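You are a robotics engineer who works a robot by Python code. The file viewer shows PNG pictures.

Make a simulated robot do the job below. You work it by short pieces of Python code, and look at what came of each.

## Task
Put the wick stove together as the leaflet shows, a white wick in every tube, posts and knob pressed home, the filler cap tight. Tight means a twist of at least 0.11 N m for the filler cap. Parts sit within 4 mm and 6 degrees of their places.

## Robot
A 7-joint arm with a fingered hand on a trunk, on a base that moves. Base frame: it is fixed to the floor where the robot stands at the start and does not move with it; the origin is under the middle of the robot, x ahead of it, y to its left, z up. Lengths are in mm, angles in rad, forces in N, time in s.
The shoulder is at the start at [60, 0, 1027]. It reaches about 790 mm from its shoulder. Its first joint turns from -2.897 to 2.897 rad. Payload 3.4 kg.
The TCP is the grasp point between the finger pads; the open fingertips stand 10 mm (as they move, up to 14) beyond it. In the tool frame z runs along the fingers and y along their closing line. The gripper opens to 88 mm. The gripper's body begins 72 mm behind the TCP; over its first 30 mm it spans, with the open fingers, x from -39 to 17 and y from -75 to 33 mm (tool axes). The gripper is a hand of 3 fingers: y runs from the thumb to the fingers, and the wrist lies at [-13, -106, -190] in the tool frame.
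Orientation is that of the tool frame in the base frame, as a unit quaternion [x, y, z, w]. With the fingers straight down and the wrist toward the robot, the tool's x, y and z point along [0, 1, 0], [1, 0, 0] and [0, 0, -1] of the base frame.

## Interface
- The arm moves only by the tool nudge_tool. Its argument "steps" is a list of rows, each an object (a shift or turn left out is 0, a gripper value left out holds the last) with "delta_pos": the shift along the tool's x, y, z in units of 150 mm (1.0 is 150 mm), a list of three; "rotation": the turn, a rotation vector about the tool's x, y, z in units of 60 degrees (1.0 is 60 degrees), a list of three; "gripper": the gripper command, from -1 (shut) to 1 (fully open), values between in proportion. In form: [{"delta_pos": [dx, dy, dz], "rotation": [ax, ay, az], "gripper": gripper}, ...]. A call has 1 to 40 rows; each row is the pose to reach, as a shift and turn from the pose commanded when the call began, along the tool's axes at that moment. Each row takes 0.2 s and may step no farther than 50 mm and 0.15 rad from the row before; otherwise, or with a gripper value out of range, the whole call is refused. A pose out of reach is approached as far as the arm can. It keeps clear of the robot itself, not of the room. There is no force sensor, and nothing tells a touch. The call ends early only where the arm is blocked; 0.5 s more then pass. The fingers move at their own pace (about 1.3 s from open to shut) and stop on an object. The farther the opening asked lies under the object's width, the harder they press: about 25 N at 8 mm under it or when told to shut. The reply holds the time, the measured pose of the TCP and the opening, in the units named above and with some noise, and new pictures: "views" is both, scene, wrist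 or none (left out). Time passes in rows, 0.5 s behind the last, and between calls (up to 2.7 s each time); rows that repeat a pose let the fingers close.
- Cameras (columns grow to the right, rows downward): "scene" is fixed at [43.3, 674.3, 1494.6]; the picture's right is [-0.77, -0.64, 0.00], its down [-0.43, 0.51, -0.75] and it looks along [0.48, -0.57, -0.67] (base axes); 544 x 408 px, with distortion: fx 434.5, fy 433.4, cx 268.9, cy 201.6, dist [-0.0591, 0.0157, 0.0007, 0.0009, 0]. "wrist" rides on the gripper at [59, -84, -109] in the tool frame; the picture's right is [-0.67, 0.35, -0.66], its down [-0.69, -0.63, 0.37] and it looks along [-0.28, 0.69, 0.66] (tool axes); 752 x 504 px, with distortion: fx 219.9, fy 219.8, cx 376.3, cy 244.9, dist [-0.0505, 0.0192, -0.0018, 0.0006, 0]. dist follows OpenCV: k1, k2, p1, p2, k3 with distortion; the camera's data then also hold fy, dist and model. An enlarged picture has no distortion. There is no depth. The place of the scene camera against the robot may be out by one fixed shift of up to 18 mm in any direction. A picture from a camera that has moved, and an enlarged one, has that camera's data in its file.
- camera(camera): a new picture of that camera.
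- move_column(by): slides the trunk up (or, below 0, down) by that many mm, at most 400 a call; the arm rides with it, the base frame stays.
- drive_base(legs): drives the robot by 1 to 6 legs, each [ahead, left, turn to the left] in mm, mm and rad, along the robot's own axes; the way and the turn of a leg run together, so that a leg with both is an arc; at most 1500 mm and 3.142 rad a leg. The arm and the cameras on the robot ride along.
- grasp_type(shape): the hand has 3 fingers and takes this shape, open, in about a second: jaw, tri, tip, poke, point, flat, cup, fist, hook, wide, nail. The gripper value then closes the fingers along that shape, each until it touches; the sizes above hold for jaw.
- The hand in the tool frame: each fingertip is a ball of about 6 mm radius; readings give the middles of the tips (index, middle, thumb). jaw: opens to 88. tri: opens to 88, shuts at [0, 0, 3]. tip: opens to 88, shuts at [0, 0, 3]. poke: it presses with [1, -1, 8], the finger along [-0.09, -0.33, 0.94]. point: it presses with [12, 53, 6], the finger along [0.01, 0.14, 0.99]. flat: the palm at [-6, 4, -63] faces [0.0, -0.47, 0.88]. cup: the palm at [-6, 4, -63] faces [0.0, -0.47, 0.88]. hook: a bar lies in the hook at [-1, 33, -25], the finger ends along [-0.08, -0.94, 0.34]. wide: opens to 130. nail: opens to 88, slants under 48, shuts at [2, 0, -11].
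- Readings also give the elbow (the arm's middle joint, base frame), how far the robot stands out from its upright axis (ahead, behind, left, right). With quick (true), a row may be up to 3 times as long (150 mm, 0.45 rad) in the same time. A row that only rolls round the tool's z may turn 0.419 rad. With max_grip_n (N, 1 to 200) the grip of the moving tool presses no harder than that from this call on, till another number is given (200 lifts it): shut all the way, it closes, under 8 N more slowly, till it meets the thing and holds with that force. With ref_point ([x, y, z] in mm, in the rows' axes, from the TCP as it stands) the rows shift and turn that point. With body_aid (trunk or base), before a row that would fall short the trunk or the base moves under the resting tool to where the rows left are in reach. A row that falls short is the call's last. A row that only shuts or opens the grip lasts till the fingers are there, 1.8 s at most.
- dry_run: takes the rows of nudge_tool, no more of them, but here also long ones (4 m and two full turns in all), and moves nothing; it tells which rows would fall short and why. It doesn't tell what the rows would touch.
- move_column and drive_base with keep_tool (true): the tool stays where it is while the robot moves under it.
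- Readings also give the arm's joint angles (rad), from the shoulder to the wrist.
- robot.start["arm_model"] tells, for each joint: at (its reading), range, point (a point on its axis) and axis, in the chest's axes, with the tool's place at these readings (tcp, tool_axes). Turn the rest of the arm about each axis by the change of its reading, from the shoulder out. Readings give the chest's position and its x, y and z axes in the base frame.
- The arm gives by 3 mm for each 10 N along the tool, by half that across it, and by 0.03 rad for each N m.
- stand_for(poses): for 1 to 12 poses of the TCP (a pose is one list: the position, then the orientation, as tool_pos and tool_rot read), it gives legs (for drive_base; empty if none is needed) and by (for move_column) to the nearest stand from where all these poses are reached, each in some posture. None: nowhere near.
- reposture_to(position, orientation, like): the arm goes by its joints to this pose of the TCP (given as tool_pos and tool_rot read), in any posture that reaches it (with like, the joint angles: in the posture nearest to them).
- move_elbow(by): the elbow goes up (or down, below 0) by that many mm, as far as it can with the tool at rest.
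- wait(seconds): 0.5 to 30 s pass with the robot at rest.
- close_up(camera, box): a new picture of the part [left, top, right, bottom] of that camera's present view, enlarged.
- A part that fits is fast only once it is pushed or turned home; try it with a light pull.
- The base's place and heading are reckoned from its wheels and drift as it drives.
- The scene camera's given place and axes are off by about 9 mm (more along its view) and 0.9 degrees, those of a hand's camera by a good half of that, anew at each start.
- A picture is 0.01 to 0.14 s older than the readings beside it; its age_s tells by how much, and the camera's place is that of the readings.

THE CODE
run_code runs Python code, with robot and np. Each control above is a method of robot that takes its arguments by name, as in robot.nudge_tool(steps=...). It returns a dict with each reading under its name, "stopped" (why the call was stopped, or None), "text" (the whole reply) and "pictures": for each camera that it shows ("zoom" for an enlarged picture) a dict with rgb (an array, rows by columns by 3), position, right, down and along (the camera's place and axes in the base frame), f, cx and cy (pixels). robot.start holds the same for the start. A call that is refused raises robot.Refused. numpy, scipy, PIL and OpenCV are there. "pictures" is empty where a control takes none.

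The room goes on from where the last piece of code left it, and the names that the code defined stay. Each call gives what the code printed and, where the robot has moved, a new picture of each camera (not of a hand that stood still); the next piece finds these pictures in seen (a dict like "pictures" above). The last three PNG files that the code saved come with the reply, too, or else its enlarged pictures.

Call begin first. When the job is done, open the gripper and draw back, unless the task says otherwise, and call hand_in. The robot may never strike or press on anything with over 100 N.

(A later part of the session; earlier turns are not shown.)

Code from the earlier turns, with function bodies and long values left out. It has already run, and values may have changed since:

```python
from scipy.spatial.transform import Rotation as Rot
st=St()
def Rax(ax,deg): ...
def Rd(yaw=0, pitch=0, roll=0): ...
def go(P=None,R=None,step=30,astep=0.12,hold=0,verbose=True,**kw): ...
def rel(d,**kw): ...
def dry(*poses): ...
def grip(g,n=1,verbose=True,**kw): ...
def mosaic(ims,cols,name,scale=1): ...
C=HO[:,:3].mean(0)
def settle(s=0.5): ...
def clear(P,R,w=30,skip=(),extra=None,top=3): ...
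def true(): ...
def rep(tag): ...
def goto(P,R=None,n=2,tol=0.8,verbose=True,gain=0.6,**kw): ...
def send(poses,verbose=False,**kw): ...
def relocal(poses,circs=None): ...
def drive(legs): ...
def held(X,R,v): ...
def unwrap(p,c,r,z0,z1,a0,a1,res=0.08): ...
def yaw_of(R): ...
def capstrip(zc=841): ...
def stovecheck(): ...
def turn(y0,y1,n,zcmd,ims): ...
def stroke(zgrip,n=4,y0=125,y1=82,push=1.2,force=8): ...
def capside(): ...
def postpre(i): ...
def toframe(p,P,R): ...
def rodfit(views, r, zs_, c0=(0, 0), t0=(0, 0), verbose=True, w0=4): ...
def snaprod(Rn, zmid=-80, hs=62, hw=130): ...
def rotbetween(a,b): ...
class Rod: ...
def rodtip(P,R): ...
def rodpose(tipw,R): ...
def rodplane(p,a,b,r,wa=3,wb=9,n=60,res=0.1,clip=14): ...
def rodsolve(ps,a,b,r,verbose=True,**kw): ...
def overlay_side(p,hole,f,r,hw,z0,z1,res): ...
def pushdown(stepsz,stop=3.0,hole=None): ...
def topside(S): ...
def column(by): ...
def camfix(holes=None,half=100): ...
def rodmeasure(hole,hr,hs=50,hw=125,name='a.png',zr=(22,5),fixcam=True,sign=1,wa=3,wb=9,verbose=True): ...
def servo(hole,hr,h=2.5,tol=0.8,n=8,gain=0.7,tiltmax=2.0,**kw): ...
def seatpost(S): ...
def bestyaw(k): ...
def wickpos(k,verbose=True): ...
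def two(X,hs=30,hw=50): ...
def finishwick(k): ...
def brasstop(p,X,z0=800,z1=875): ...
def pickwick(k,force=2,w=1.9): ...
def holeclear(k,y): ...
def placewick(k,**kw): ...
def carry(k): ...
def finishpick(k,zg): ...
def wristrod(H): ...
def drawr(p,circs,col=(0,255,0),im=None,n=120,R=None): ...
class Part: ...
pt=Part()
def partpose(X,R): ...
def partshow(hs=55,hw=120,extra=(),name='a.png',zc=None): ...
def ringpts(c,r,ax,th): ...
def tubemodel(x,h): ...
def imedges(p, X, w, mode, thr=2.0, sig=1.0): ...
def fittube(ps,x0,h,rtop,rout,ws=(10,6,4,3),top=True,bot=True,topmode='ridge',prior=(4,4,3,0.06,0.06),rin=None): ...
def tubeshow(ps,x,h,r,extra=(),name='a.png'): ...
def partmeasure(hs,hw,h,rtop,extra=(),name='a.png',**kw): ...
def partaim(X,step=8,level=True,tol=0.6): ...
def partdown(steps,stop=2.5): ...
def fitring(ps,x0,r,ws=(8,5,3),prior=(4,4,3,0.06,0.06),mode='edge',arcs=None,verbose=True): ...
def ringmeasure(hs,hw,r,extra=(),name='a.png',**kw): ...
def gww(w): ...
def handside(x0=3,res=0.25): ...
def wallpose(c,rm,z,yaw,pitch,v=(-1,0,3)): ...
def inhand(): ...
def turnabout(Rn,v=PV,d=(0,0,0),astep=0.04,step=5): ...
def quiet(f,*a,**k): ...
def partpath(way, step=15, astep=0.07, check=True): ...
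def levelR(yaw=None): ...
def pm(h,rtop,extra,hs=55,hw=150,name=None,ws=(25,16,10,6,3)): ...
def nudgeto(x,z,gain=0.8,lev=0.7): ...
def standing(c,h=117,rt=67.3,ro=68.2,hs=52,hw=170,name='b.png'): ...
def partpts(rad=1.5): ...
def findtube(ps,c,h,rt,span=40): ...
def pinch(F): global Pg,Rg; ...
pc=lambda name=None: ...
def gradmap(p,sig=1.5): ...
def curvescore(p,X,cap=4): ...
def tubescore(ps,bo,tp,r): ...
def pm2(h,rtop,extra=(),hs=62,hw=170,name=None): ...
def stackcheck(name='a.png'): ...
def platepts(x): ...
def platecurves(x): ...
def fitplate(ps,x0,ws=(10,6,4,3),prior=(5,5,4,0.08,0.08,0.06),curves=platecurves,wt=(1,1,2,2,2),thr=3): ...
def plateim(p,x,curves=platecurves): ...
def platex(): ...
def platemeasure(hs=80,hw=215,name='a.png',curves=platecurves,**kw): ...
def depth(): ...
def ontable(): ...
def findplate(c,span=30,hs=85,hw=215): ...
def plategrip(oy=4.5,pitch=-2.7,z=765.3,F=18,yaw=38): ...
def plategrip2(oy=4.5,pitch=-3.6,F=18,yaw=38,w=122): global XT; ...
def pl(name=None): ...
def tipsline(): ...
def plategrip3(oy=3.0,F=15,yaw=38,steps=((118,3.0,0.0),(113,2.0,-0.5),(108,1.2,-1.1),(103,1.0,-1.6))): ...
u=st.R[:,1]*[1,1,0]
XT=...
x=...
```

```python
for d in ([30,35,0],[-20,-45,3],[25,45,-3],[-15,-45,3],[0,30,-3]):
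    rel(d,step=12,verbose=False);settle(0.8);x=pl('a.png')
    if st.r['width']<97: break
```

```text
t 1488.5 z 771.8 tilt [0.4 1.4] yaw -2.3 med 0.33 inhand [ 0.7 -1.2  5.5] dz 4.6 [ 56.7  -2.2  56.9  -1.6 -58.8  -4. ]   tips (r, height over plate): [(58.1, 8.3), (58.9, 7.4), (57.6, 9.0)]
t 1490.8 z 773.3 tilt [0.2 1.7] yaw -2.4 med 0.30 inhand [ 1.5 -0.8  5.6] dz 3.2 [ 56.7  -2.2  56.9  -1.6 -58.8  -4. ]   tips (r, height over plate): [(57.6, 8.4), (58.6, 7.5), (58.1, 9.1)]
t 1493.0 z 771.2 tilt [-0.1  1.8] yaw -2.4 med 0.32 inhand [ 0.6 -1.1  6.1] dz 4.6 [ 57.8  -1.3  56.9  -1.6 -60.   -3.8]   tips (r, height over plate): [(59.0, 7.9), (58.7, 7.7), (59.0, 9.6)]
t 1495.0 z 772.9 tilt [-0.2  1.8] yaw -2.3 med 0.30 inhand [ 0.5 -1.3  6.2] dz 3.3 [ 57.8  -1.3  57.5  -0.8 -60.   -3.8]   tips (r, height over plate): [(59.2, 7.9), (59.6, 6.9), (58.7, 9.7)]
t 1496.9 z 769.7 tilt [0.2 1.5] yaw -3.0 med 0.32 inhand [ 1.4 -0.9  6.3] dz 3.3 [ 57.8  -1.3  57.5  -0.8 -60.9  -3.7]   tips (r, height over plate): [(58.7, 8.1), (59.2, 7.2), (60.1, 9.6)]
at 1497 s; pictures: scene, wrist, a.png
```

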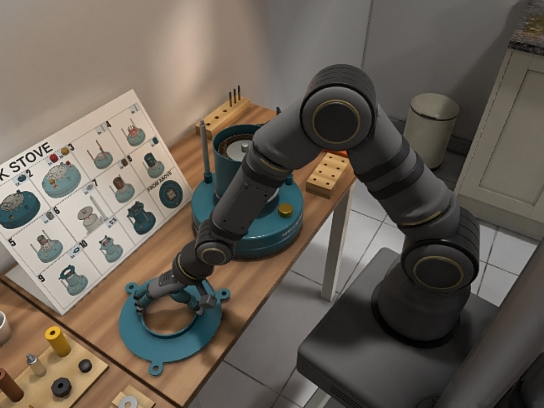

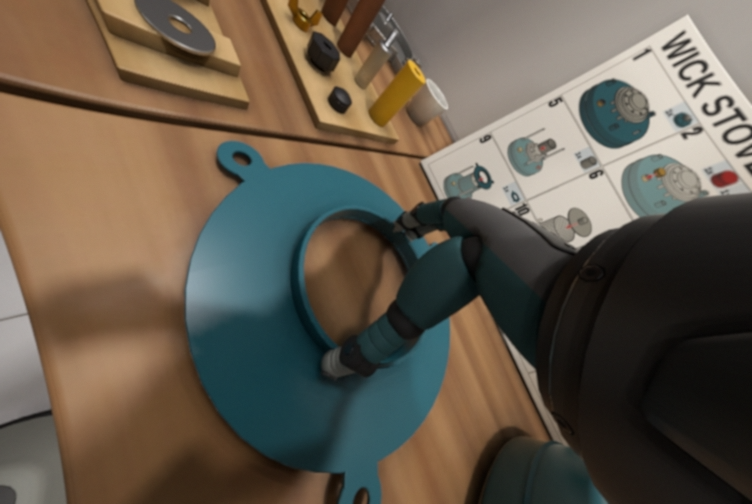

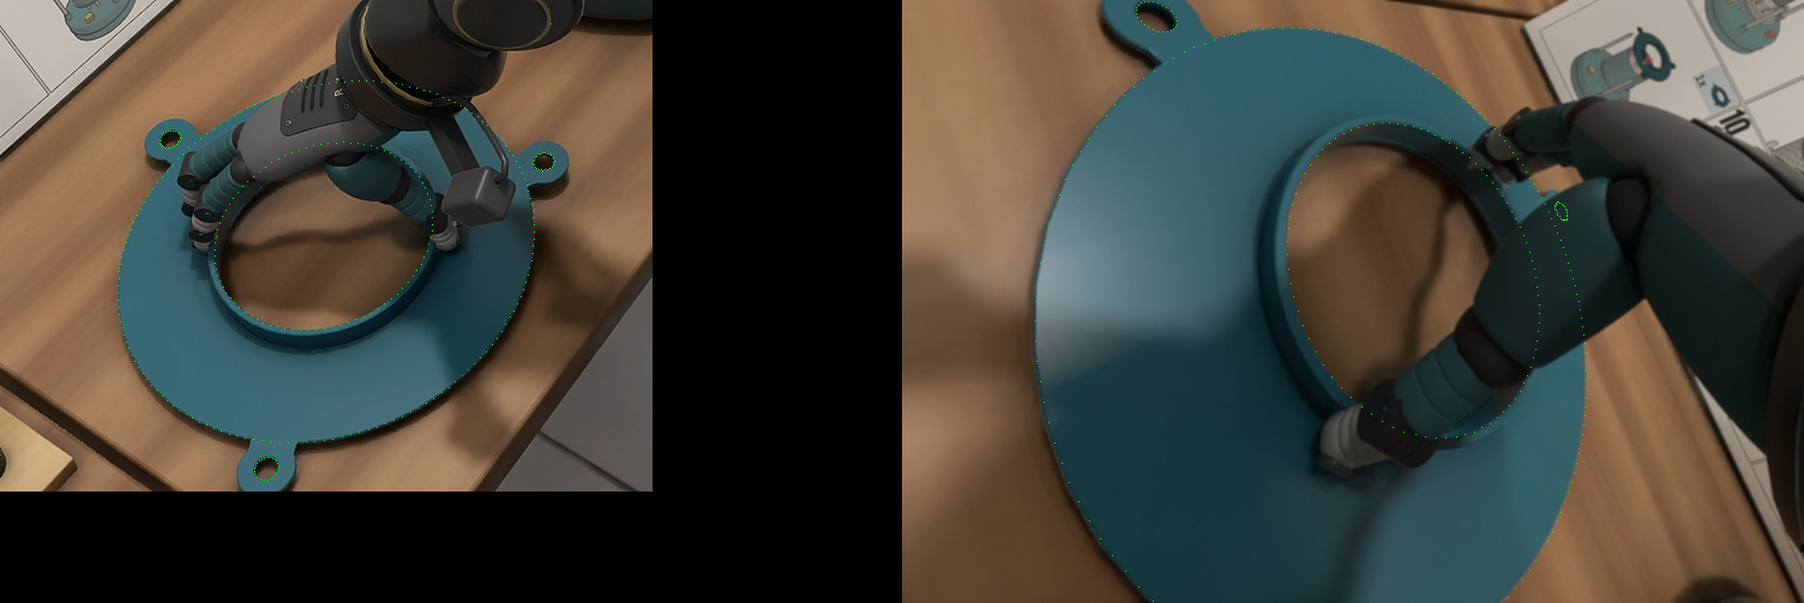

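```python
rel([0,0,763.3-x[2]],step=2,verbose=False);x=pl();XT=np.array([x[0],x[1],763,0,0,x[5]])
grip(gww(88),max_grip_n=3,verbose=False);settle(0.6);quiet(ontable);x=pl()
Rn=Rd(38,-1.0)
for i in range(3):
    go(st.P-u*1.3+[0,0,-1.6],Rn,step=2,verbose=False);settle(0.5);quiet(ontable);x=pl();XT=np.array([x[0],x[1],763,0,0,x[5]])
grip(gww(88),max_grip_n=15,verbose=False);settle(1.2);quiet(ontable);x=pl('a.png');tipsline()
```

```text
t 1498.1 z 764.1 tilt [0.6 0.1] yaw -2.3 med 0.31 inhand [ 0.8 -0.9  6. ] dz 3.8 [ 57.8  -1.3  57.5  -0.8 -59.5  -4.3]   tips (r, height over plate): [(58.9, 7.3), (59.2, 6.8), (58.6, 10.4)]
t 1499.5 z 763.1 tilt [ 0.1 -0.3] yaw -2.4 med 0.34 inhand [1.  0.2 7.5] dz 4.3 [ 59.1  -4.7  58.7  -3.6 -59.6  -4. ]   tips (r, height over plate): [(59.2, 11.4), (59.6, 10.3), (59.7, 12.2)]
t 1500.8 z 762.5 tilt [-0.4  0. ] yaw -2.6 med 0.35 inhand [1.3 0.6 6.6] dz 4.4 [ 59.1  -4.7  59.9  -2.9 -60.2  -4.6]   tips (r, height over plate): [(58.7, 10.7), (60.3, 8.7), (60.7, 11.8)]
t 1502.0 z 763.1 tilt [ 0.1 -0.2] yaw -2.3 med 0.32 inhand [0.4 1.  5.7] dz 5.7 [ 60.1  -4.5  60.   -1.4 -60.2  -4.6]   tips (r, height over plate): [(59.2, 10.1), (60.0, 7.0), (61.2, 10.3)]
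t 1503.2 z 763.3 tilt [ 0.1 -0.1] yaw -2.3 med 0.35 inhand [0.7 1.1 4.3] dz 6.1 [ 60.2  -6.   60.1  -2.9 -60.2  -4.6]   tips (r, height over plate): [(59.2, 10.3), (59.8, 7.2), (61.3, 8.9)]
t 1505.1 z 763.0 tilt [ 0.1 -0. ] yaw -2.3 med 0.32 inhand [0.9 0.4 4.6] dz 6.1 [ 58.1  -3.   58.3  -2.2 -59.1  -3.5]   tips (r, height over plate): [(57.8, 8.0), (58.7, 7.2), (59.5, 7.8)]
      y [ 58.1  58.3 -59.1] plate y in hand (if unmoved) 0.4 pitch 0.3
at 1505 s; pictures: scene, wrist, a.png
```

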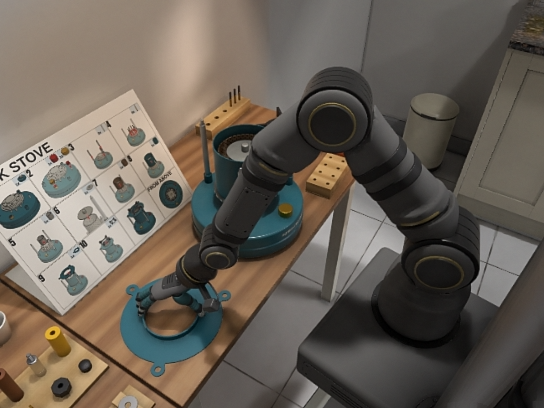

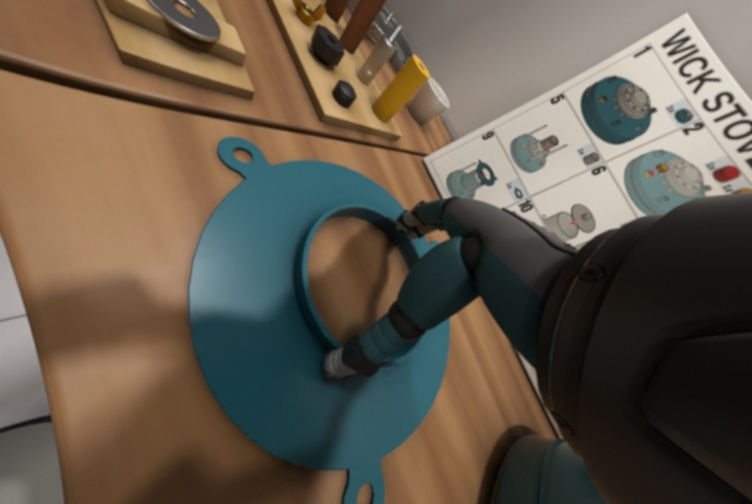

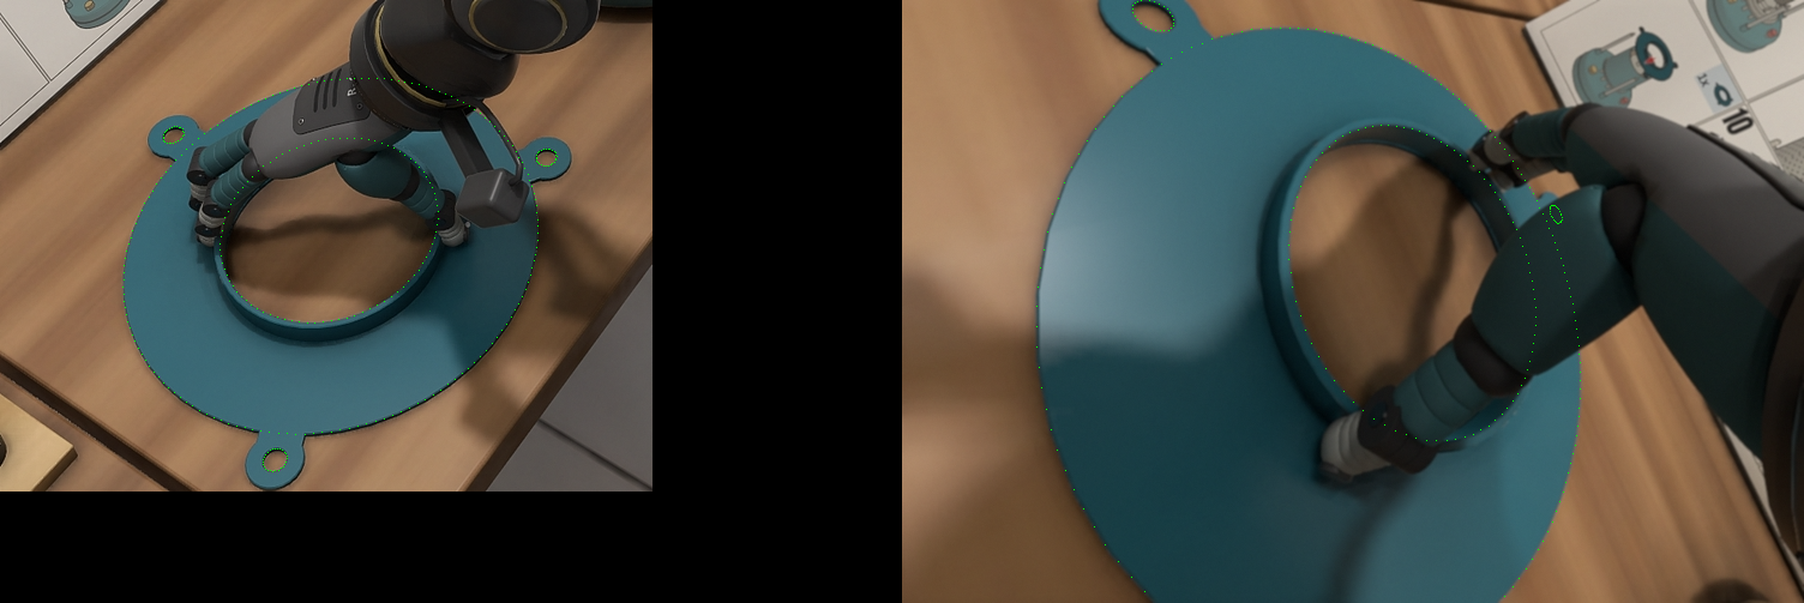

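```python
def heights(): return np.array([(pt.Q.T@(np.array(t)-pt.top))[2] for t in st.r['fingertips']])
def plateR(x,g=1.0):
    Q=platepts(np.array([0,0,0,x[3]*g,x[4]*g,x[5]*g]));return Q.T@st.R
def smoothpath(X0,X1,ztop,R0,R1,n1=15,n2=17,ov=4,n3=4):
    ease=lambda t:0.5-0.5*np.cos(np.pi*np.clip(t,0,1));ps=[];rv=Rot.from_matrix(R1@R0.T).as_rotvec()
    N=n1+n2-ov
    for i in range(1,N+n3-1):
        sz=ease(i/n1);sx=ease((i-n1+ov)/n2);s3=ease((i-N+2)/n3)
        X=np.array([*(X0[:2]+(X1[:2]-X0[:2])*sx),X0[2]+(ztop-X0[2])*sz+(X1[2]-ztop)*s3]);R=Rot.from_rotvec(rv*ease(i/N)).as_matrix()@R0
        ps.append((X,R))
    return ps
def platecloud():
    th=np.linspace(0,2*np.pi,60,endpoint=False);L=[[r*np.cos(t),r*np.sin(t),-1.5] for r in (60,80,99) for t in th]+[[r*np.cos(t),r*np.sin(t),-1.5] for r in (108,122) for t in np.radians([7.7,127.7,-112.3])]
    return np.array([[*(pt.top+pt.Q@np.array(l)),1.5] for l in L])
def platecarry(x):
    P,R=true();R1=plateR(x);dev=P-st.P
    ps=smoothpath(x[:3],np.array([C[0],C[1],1014.5]),1022,st.R,R1);n=len(ps);off1=np.array([0.1,5.2,0.1])
    return [(X-r_@pt.top-(dev+(off1-dev)*(i+1)/n),r_) for i,(X,r_) in enumerate(ps)]
ps=platecarry(x);print(len(ps),dry(*ps).split('\n')[0]);E=platecloud()
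print(sorted(clear(p+st.off,r_,106,skip=('top','collar','table'),extra=E,top=1)[0] for p,r_ in ps)[:4])
rel(u*2.0+[0,0,2],step=2,verbose=False);settle(0.6);quiet(ontable);x=pl()
for i in range(5):
    rel([0,0,1.7],step=2,verbose=False);settle(0.5)
    if i<2: quiet(ontable)
    x=pl('b.png')
    if st.r['width']<97: break
good=x[2]>765.5 and heights().max()<10 and st.r['fingertips'][2][1]>-60.5 and fitplate.med<0.45
print('good',good)
if good:
    send(platecarry(x));x=pl('a.png');print(x[:2]-C[:2])
```

```text
30 every row is in reach
[(7.3, 'P0'), (8.2, 'P0'), (10.7, 'P0'), (13.1, 'P0')]
t 1506.3 z 762.7 tilt [-0. -0.] yaw -2.1 med 0.34 inhand [0.7 0.4 4.9] dz 4.1 [ 57.7  -3.1  58.3  -2.2 -58.4  -4.3]   tips (r, height over plate): [(57.4, 8.1), (58.7, 7.1), (58.8, 9.1)]
t 1507.3 z 763.4 tilt [0.3 0.1] yaw -2.5 med 0.32 inhand [ 1.5 -0.3  5.1] dz 3.3 [ 58.   -3.3  56.8  -1.2 -58.4  -4.3]   tips (r, height over plate): [(58.3, 8.6), (58.0, 6.5), (58.2, 9.3)]
t 1508.3 z 764.7 tilt [0.4 0.3] yaw -2.6 med 0.26 inhand [ 1.5 -0.7  5.4] dz 3.2 [ 58.   -3.3  56.8  -1.2 -58.4  -4.3]   tips (r, height over plate): [(58.7, 9.0), (58.3, 6.8), (57.8, 9.3)]
t 1509.4 z 766.2 tilt [0.3 0.6] yaw -2.0 med 0.30 inhand [ 1.1 -0.9  5.7] dz 3.3 [ 58.   -3.3  56.8  -1.2 -59.3  -4.4]   tips (r, height over plate): [(58.9, 9.4), (58.5, 7.2), (58.5, 9.8)]
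t 1510.6 z 767.4 tilt [0.5 0.5] yaw -2.7 med 0.29 inhand [ 0.7 -0.5  5.6] dz 2.7 [ 57.9  -3.4  56.8  -1.2 -58.6  -3.6]   tips (r, height over plate): [(58.4, 9.5), (58.0, 7.2), (58.2, 8.8)]
t 1511.7 z 768.8 tilt [0.5 0.6] yaw -2.7 med 0.25 inhand [ 1.1 -0.5  5.5] dz 2.3 [ 57.9  -3.4  56.8  -1.2 -58.6  -3.6]   tips (r, height over plate): [(58.4, 9.5), (58.1, 7.2), (58.2, 8.6)]
good True
t 1518.1 z 1014.4 tilt [-0.3 -1.1] yaw -0.4 med 0.92 inhand [ 0.7 -1.2  6. ] dz 0.4 [ 48.7   3.6  49.5   3.  -49.8   0.6]   tips (r, height over plate): [(50.2, 1.8), (51.5, 2.4), (48.5, 5.9)]
[-0.05 -1.73]
at 1518 s; pictures: scene, wrist, b.png, a.png
```

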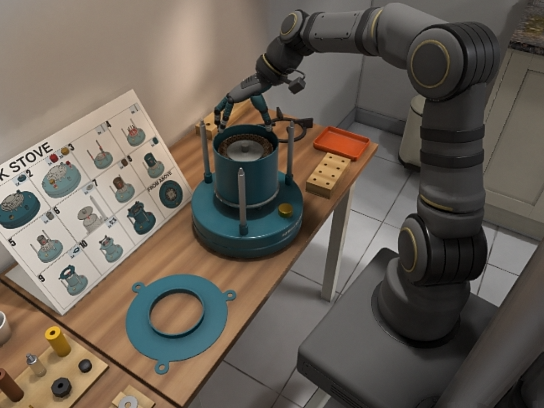

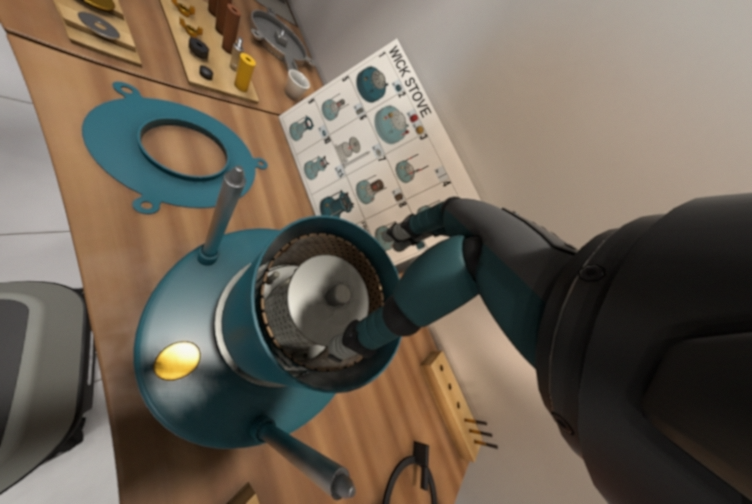

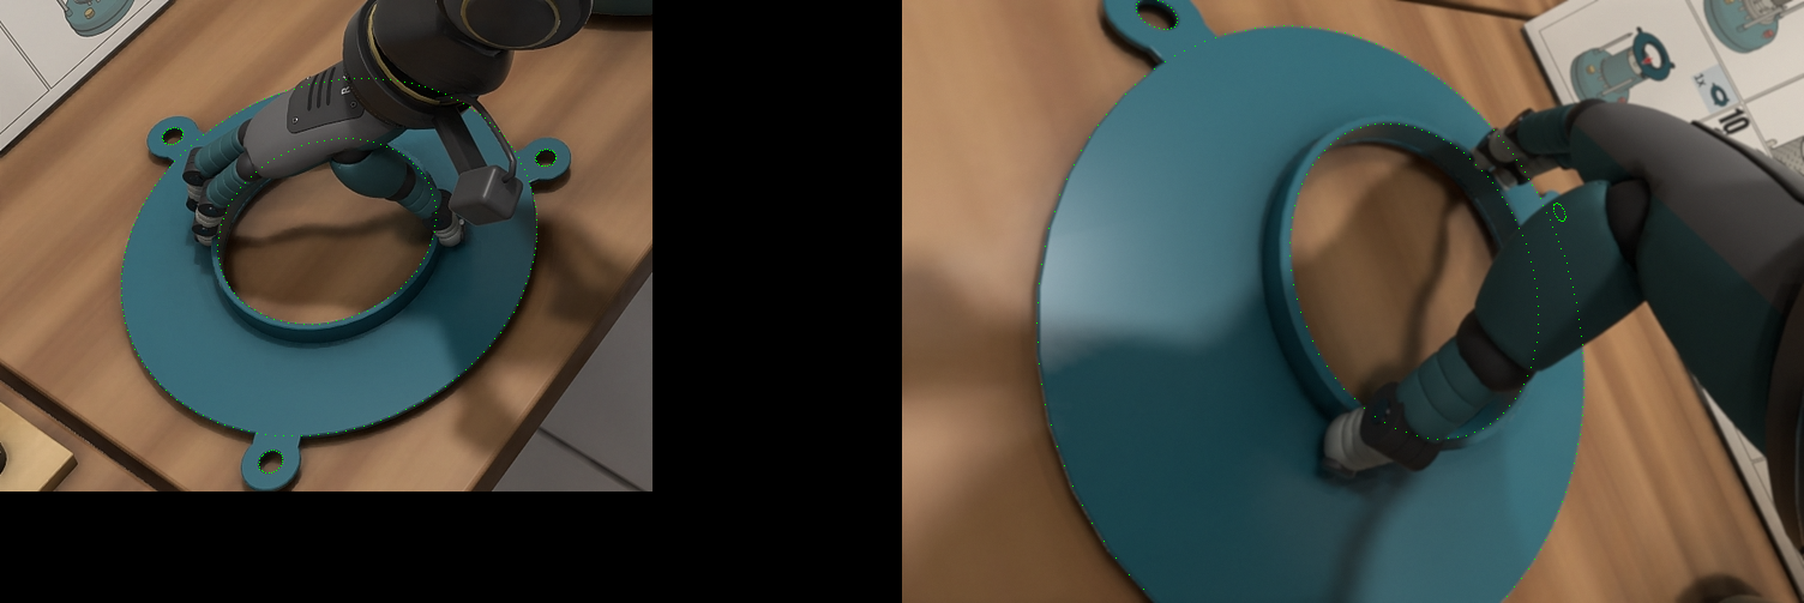

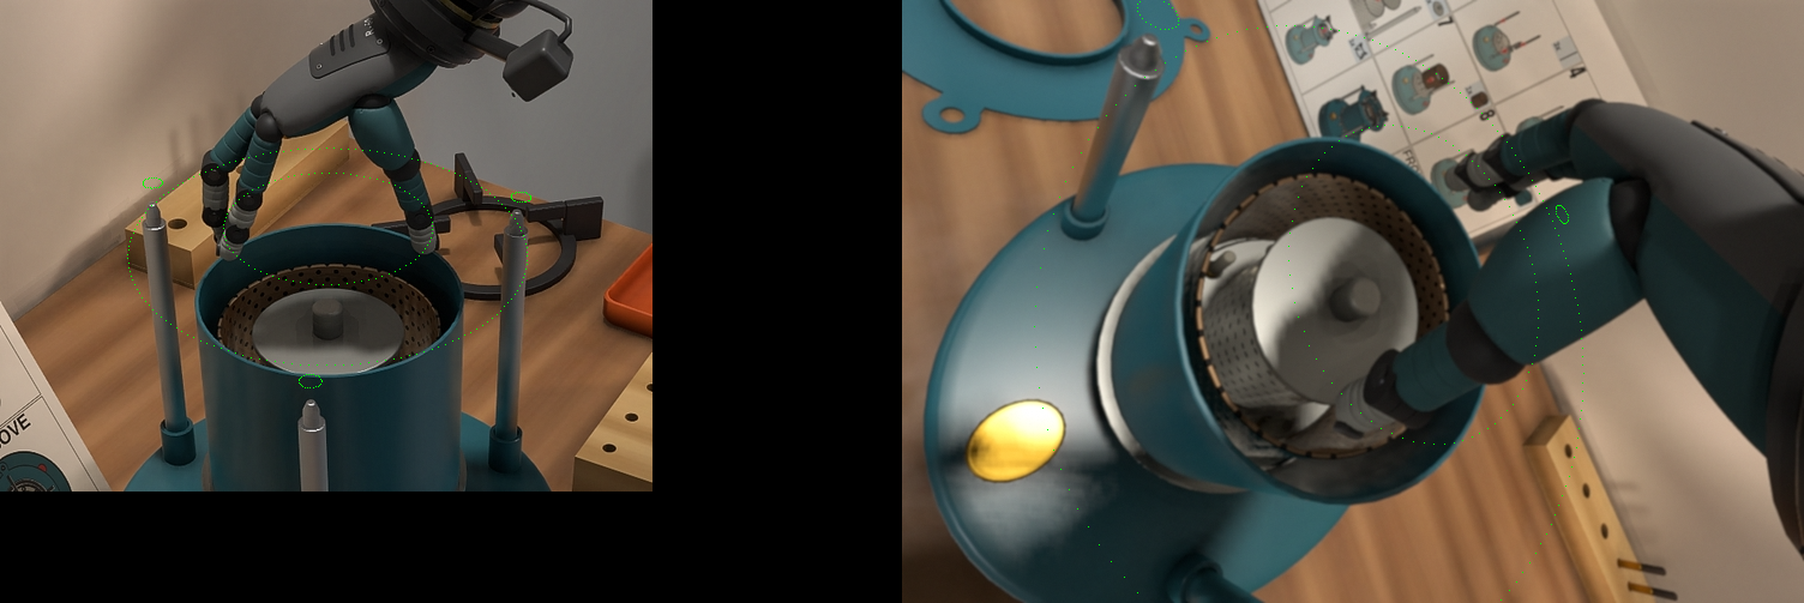

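```python
R=Rd(38);rel([0,0,35],verbose=False);grip(gww(122),verbose=False)
go([478,412,1055],R,verbose=False);goto([478,412,800],R,step=25)
XT=findplate([475,412],span=24)
```

```text
at [477.9  411.78 800.29] miss [-0.1  -0.22  0.29] off [3.32 8.25 2.93] aerr [ 0.41 -0.52 -0.15] w 122.9
plate [472.4  411.94 762.74] [ 0.02  0.17 -3.77] 0.3681401309138349
at 1530 s; pictures: scene, wrist, a.png
```

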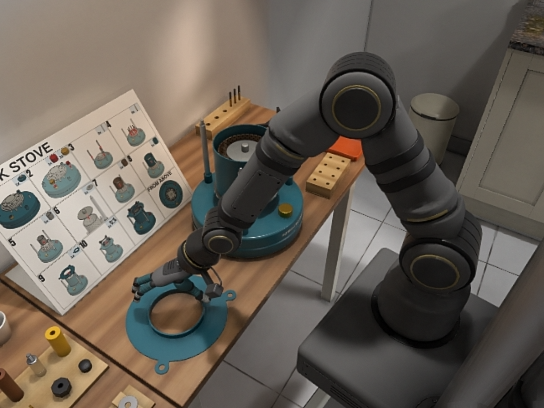

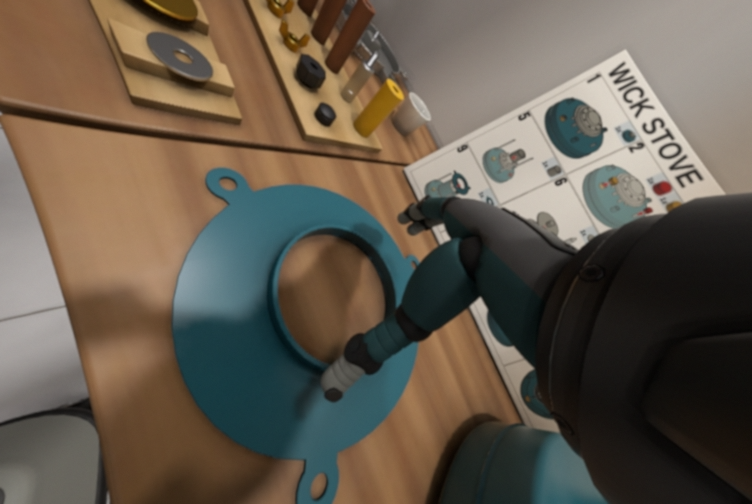

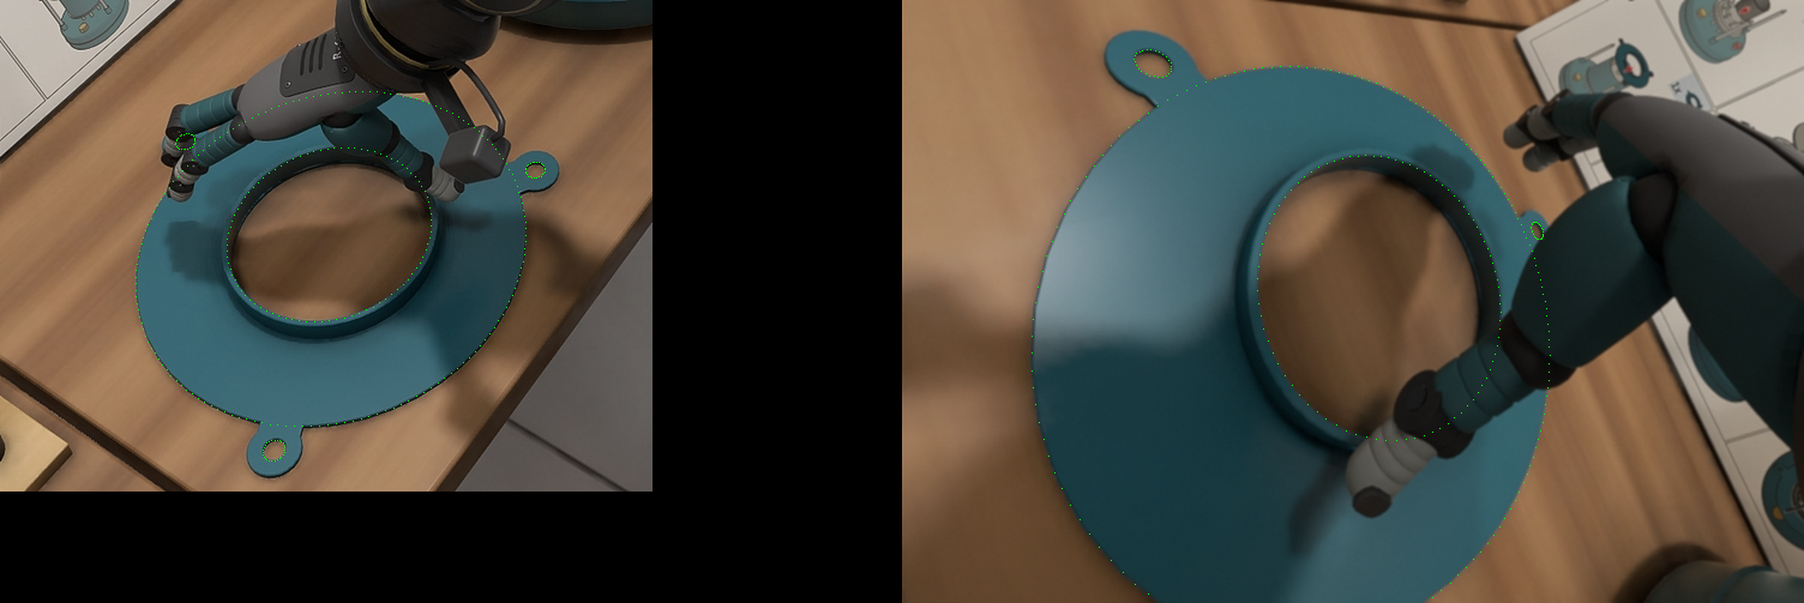

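```python
import inspect
print(st.r['width'],true()[0])
x=plategrip2(oy=4.7,pitch=-3.6,F=3)
tipsline()
```

```text
122.9 [477.9  411.78 800.29]
at [467.13 409.78 770.28] miss [-0.3  -0.18  0.28] off [3.89 9.19 3.13] aerr [ 0.6  -0.38 -0.18] w 122.9
TCP z 770.3 dz 3.3 122.9   tips (r, height over plate): [(60.8, 13.1), (62.4, 12.3), (72.3, 21.0)]
true pitch -2.929912514511377
TCP z 766.0 dz 3.0 122.9   tips (r, height over plate): [(61.0, 8.9), (62.6, 8.0), (72.2, 16.7)]
TCP z 764.7 dz 3.1 123.0   tips (r, height over plate): [(61.5, 7.7), (63.1, 6.9), (71.7, 15.3)]
TCP z 764.8 dz 4.5 123.8   tips (r, height over plate): [(61.3, 8.0), (64.2, 6.8), (71.7, 15.2)]
TCP z 763.5 dz 4.5 124.0   tips (r, height over plate): [(61.5, 6.9), (62.8, 6.5), (71.7, 13.7)]
TCP z 763.5 dz 5.8 123.9   tips (r, height over plate): [(61.5, 7.2), (63.3, 6.0), (71.7, 13.4)]
TCP z 766.2 dz 8.5 110.7   tips (r, height over plate): [(60.4, 7.1), (63.2, 7.4), (62.8, 10.7)]
1537.8 centre [472.71 411.86 762.84] relC [-69.42 291.55] tilt [ 0.13 -0.2 ] yaw -3.72 med 0.33 inhand [-1.03  1.56  3.32] dz 8.5 110.7 [[5.0, 61.3, -4.9], [-8.3, 63.9, -5.3], [-0.4, -61.6, -5.9]]
   tips (r, height over plate): [(60.2, 6.8), (62.9, 7.2), (62.9, 10.7)]
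      y [ 61.3  63.9 -61.6] plate y in hand (if unmoved) 1.6 pitch -1.3
at 1538 s; pictures: scene, wrist, a.png
```

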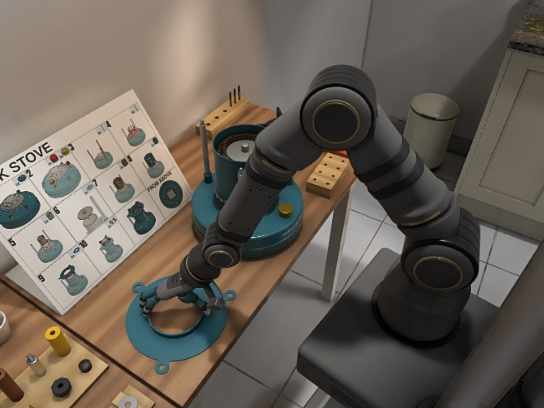

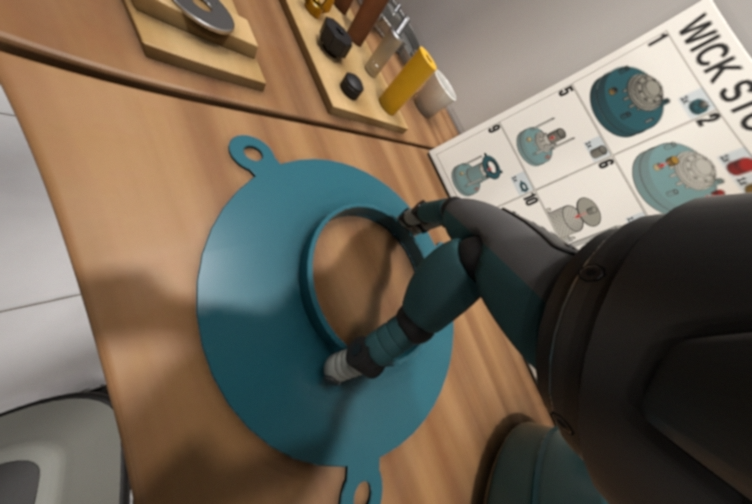

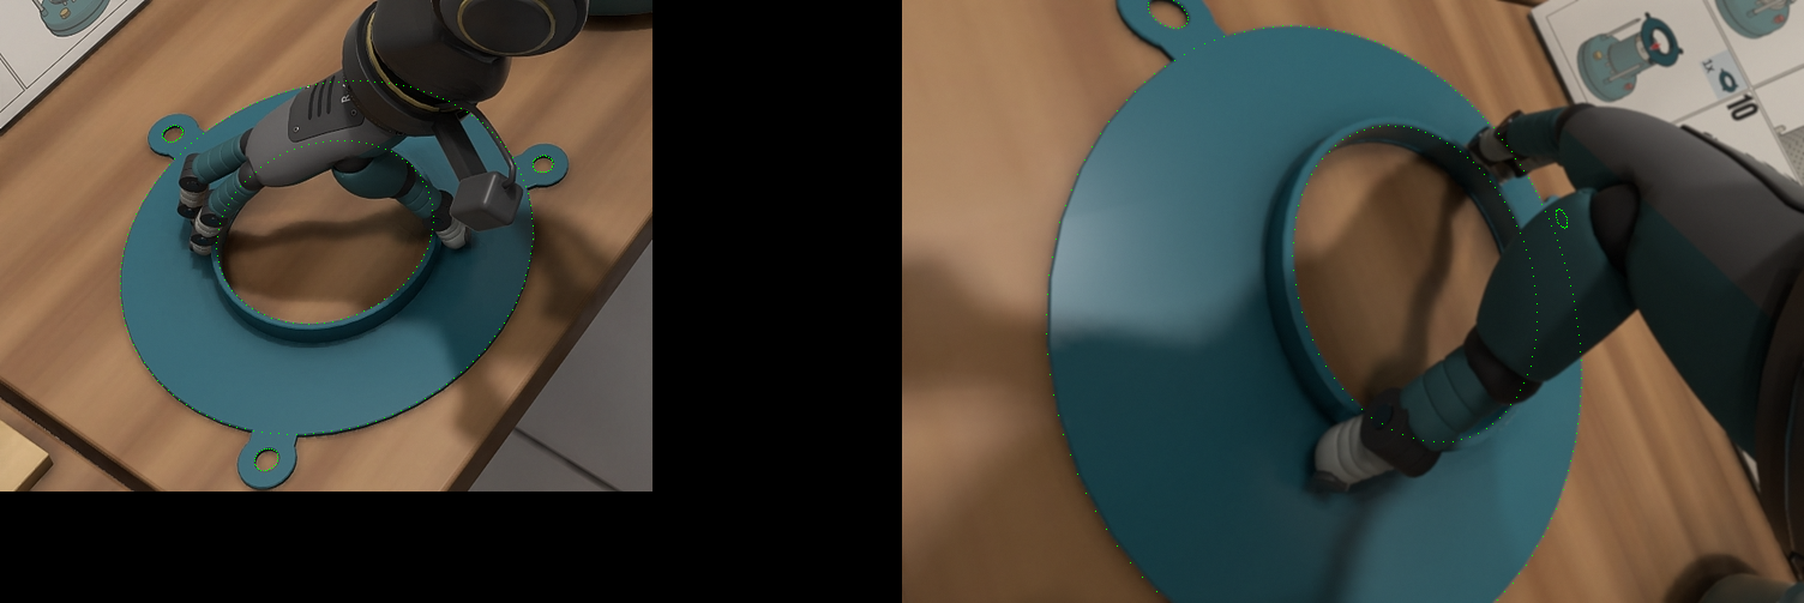

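```python
p=pl()
# lower the thumb by pitching about the finger tips
P,R=true();ft=np.array(st.r['fingertips'])[:2].mean(0)
for dp in (0.8,0.8):
    Rn=st.R@Rax([1,0,0],dp) if (st.R@Rax([1,0,0],dp))[2,1]>st.R[2,1] else st.R@Rax([1,0,0],-dp)
    go(st.P+st.R@ft-Rn@ft+[0,0,0.5],Rn,verbose=False);ontable();tipsline()
grip(gww(88),max_grip_n=7,verbose=False);settle(1.0);ontable();tipsline()
```

```text
t 1537.8 z 762.8 tilt [ 0.1 -0.2] yaw -3.7 med 0.33 inhand [-1.1  1.5  3.4] dz 8.5 [ 61.3  -4.9  63.9  -5.3 -61.6  -5.9]   tips (r, height over plate): [(60.3, 6.8), (63.0, 7.2), (62.9, 10.8)]
TCP z 766.1 dz 8.7 110.7   tips (r, height over plate): [(58.3, 6.6), (61.7, 8.0), (64.3, 9.7)]
      y [ 60.8  63.9 -61.6] plate y in hand (if unmoved) 2.8 pitch -0.6
TCP z 764.4 dz 7.4 111.0   tips (r, height over plate): [(59.2, 5.7), (62.4, 7.1), (63.5, 7.4)]
      y [ 60.8  63.9 -61.6] plate y in hand (if unmoved) 1.9 pitch 0.1
TCP z 764.9 dz 7.9 110.4   tips (r, height over plate): [(58.3, 6.3), (62.1, 6.9), (63.0, 6.4)]
      y [ 59.8  63.4 -61.1] plate y in hand (if unmoved) 1.9 pitch 0.0
at 1543 s; pictures: scene, wrist, 2903_zoom.png, 2904_zoom.png
```

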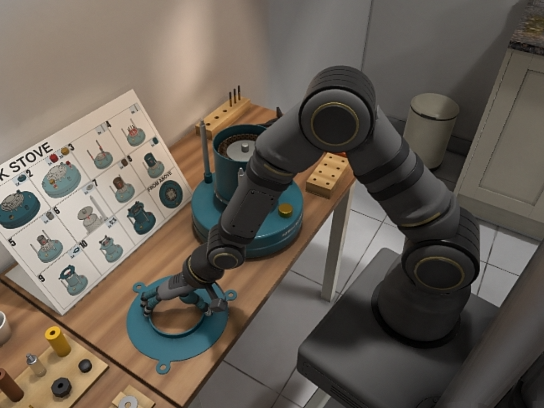

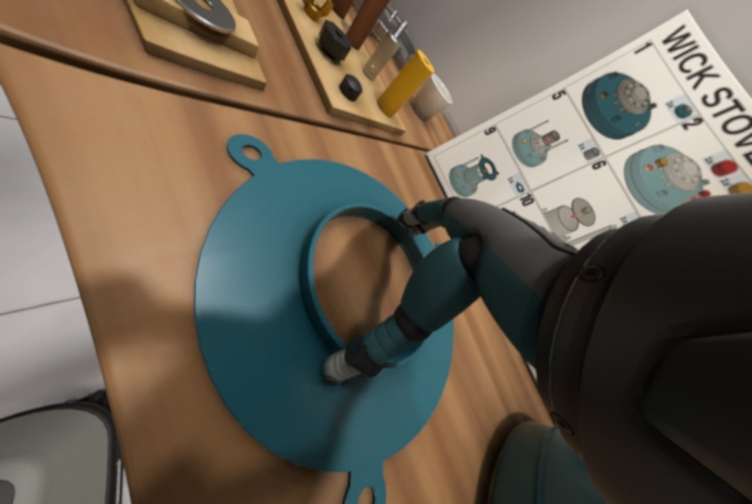

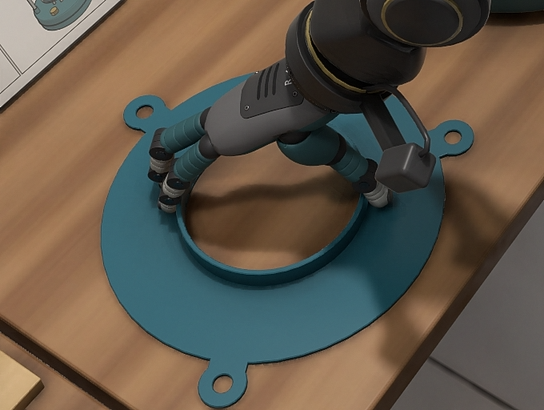

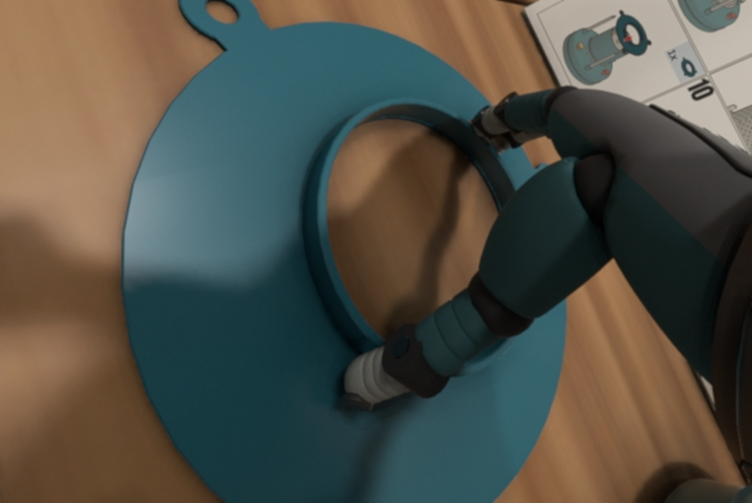

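```python
print(st.r['text'][:1500])
yv=st.R[:,1].copy();yv[2]=0
grip(gww(88),max_grip_n=2,verbose=False);settle(0.8);ontable();tipsline()
for i in range(3):
    rel(-yv*1.5,verbose=False);ontable();tipsline()
x=pl();print(x[:3]-XT[:3])
```

```text
t: 1543.1
tool_pos: [471.6, 408.8, 764.4]
tool_rot: [0.438, 0.899, 0.0, 0.0]
width: 110.4
shape: wide
fingertips: [[6.2, 59.8, -4.0], [-9.3, 63.4, -4.6], [-0.4, -61.1, -4.4]]
joint angles: [-0.342, 0.604, 0.14, 2.136, -0.26, -0.234, 0.044]
elbow: [266.7, 244.1, 1223.4]
trunk travel left (down, up): [-503.0, 87.0]
robot x, y, heading: [45.6, 180.2, 0.003]
stands out: [497.0, 268.0, 277.0, 255.0]
chest position: [43.8, 180.7, 1030.1]
chest axes: [[1.0, 0.0038, 0.0007], [-0.0038, 1.0, -0.0008], [-0.0007, 0.0008, 1.0]]
TCP z 764.6 dz 7.6 110.4   tips (r, height over plate): [(58.7, 5.3), (61.6, 6.8), (65.3, 7.8)]
      y [ 60.8  63.4 -62.8] plate y in hand (if unmoved) 2.4 pitch 0.3
TCP z 765.1 dz 8.1 110.2   tips (r, height over plate): [(59.0, 6.9), (60.7, 6.5), (66.4, 8.2)]
      y [ 62.3  63.7 -62.8] plate y in hand (if unmoved) 3.5 pitch 0.4
TCP z 764.2 dz 7.2 110.3   tips (r, height over plate): [(57.7, 6.3), (60.0, 5.6), (67.2, 7.2)]
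      y [ 61.8  63.7 -62.8] plate y in hand (if unmoved) 4.3 pitch 0.4
TCP z 763.7 dz 6.8 110.4   tips (r, height over plate): [(56.2, 6.3), (58.7, 6.1), (68.7, 6.8)]
      y [ 61.8  64.1 -62.8] plate y in hand (if unmoved) 5.8 pitch 0.5
t 1546.3 z 762.9 tilt [ 0.1 -0.2] yaw -7.2 med 0.34 inhand [-1.6  1.2  0.9] dz 6.8 [ 61.8  -4.7  64.1  -4.5 -62.8  -6.4]   tips (r, height over plate): [(60.9, 6.0), (63.3, 5.9), (64.1, 6.8)]
[-3.25 -3.41  0.12]
at 1546 s; pictures: scene, wrist, 2915_zoom.png, 2916_zoom.png
```

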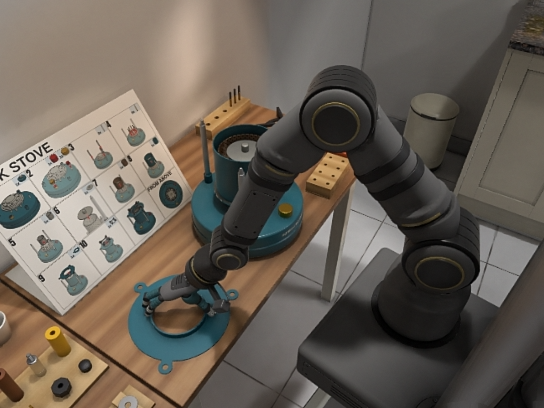

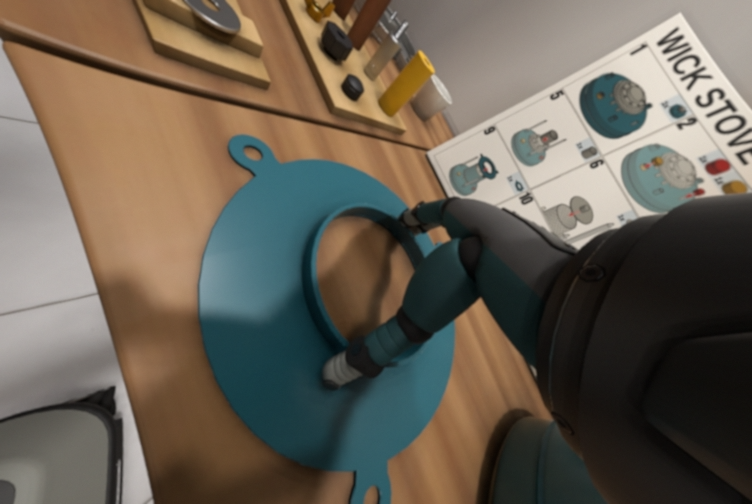

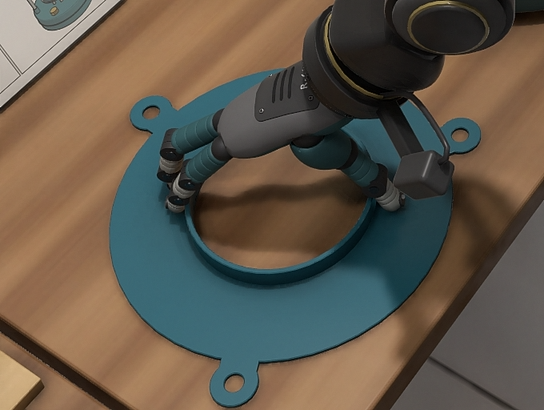

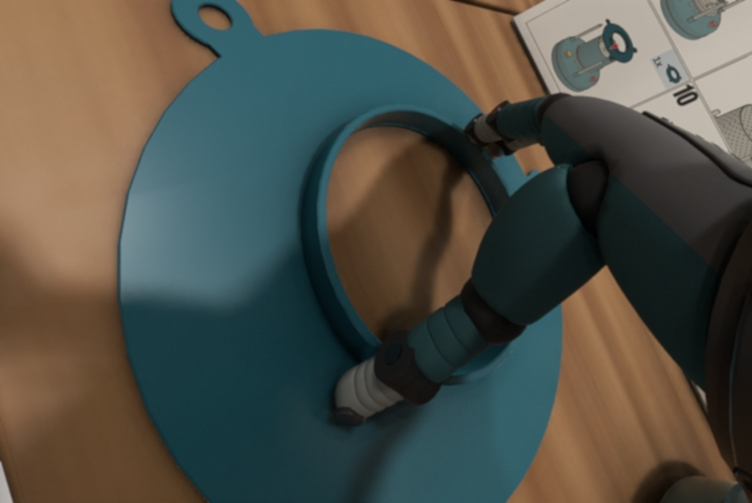

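```python
XT=x.copy();XT[2]=763;XT[3:5]=0
grip(gww(88),max_grip_n=15,verbose=False);settle(1.0);ontable();tipsline()
x=pl()
```

```text
TCP z 764.7 dz 7.8 109.6   tips (r, height over plate): [(57.3, 5.8), (60.6, 6.3), (61.2, 6.0)]
      y [ 59.4  62.5 -58.8] plate y in hand (if unmoved) 2.4 pitch 0.3
t 1548.1 z 762.6 tilt [0.1 0. ] yaw -7.2 med 0.32 inhand [-1.6  1.4  2.2] dz 7.8 [ 59.4  -3.8  62.5  -4.3 -58.8  -4.5]   tips (r, height over plate): [(58.3, 6.3), (61.5, 6.8), (60.3, 6.3)]
at 1548 s; pictures: scene, wrist, 2920_zoom.png, 2921_zoom.png
```

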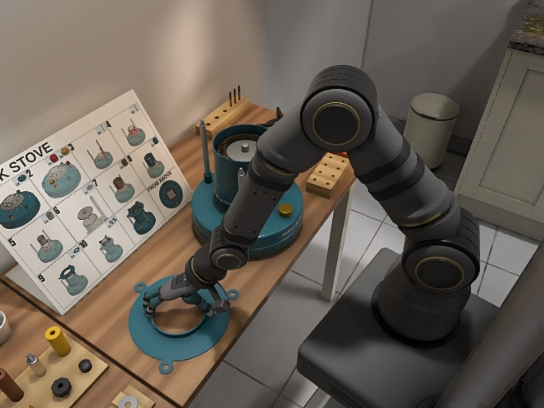

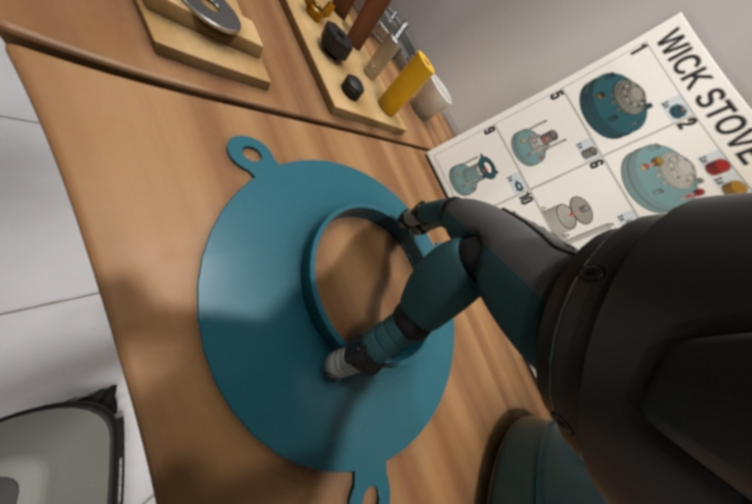

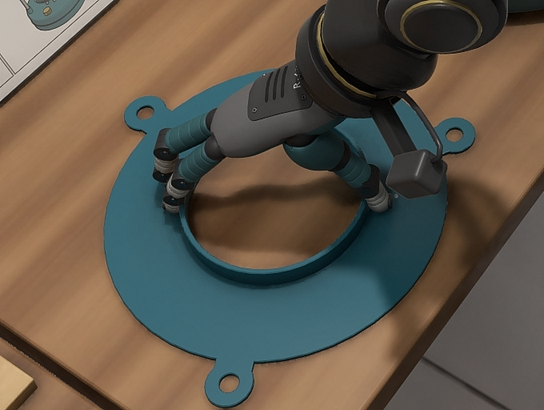

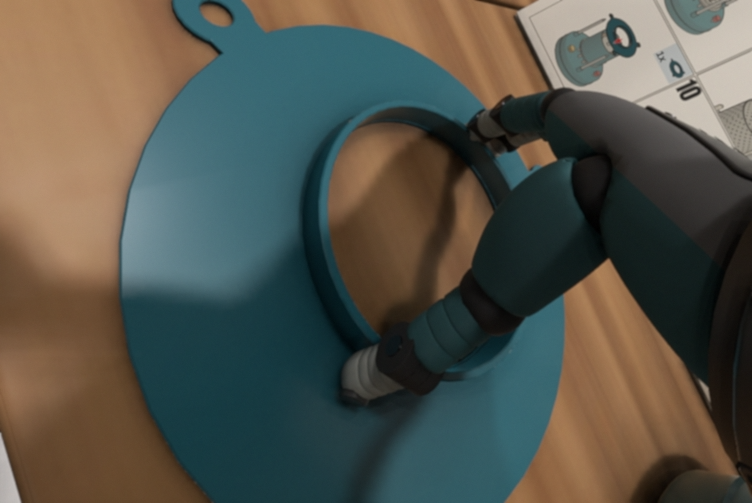

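```python
for F in (22,30):
    grip(gww(70),max_grip_n=F,verbose=False);settle(1.0);x=pl();print(st.r['width'])
```

```text
t 1549.6 z 762.9 tilt [ 0.1 -0.1] yaw -7.2 med 0.34 inhand [-1.4  0.5  2.7] dz 8.6 [ 59.3  -2.7  61.   -2.7 -58.8  -4.5]   tips (r, height over plate): [(59.1, 5.9), (61.0, 6.0), (59.4, 6.6)]
108.4
t 1551.2 z 763.0 tilt [ 0.1 -0.1] yaw -7.2 med 0.31 inhand [-1.4  0.4  2.7] dz 8.7 [ 59.3  -2.7  60.7  -3.4 -59.3  -4.1]   tips (r, height over plate): [(59.2, 5.9), (60.7, 6.7), (59.7, 6.3)]
108.4
at 1551 s; pictures: scene, wrist, 2926_zoom.png, 2929_zoom.png, 2930_zoom.png
```

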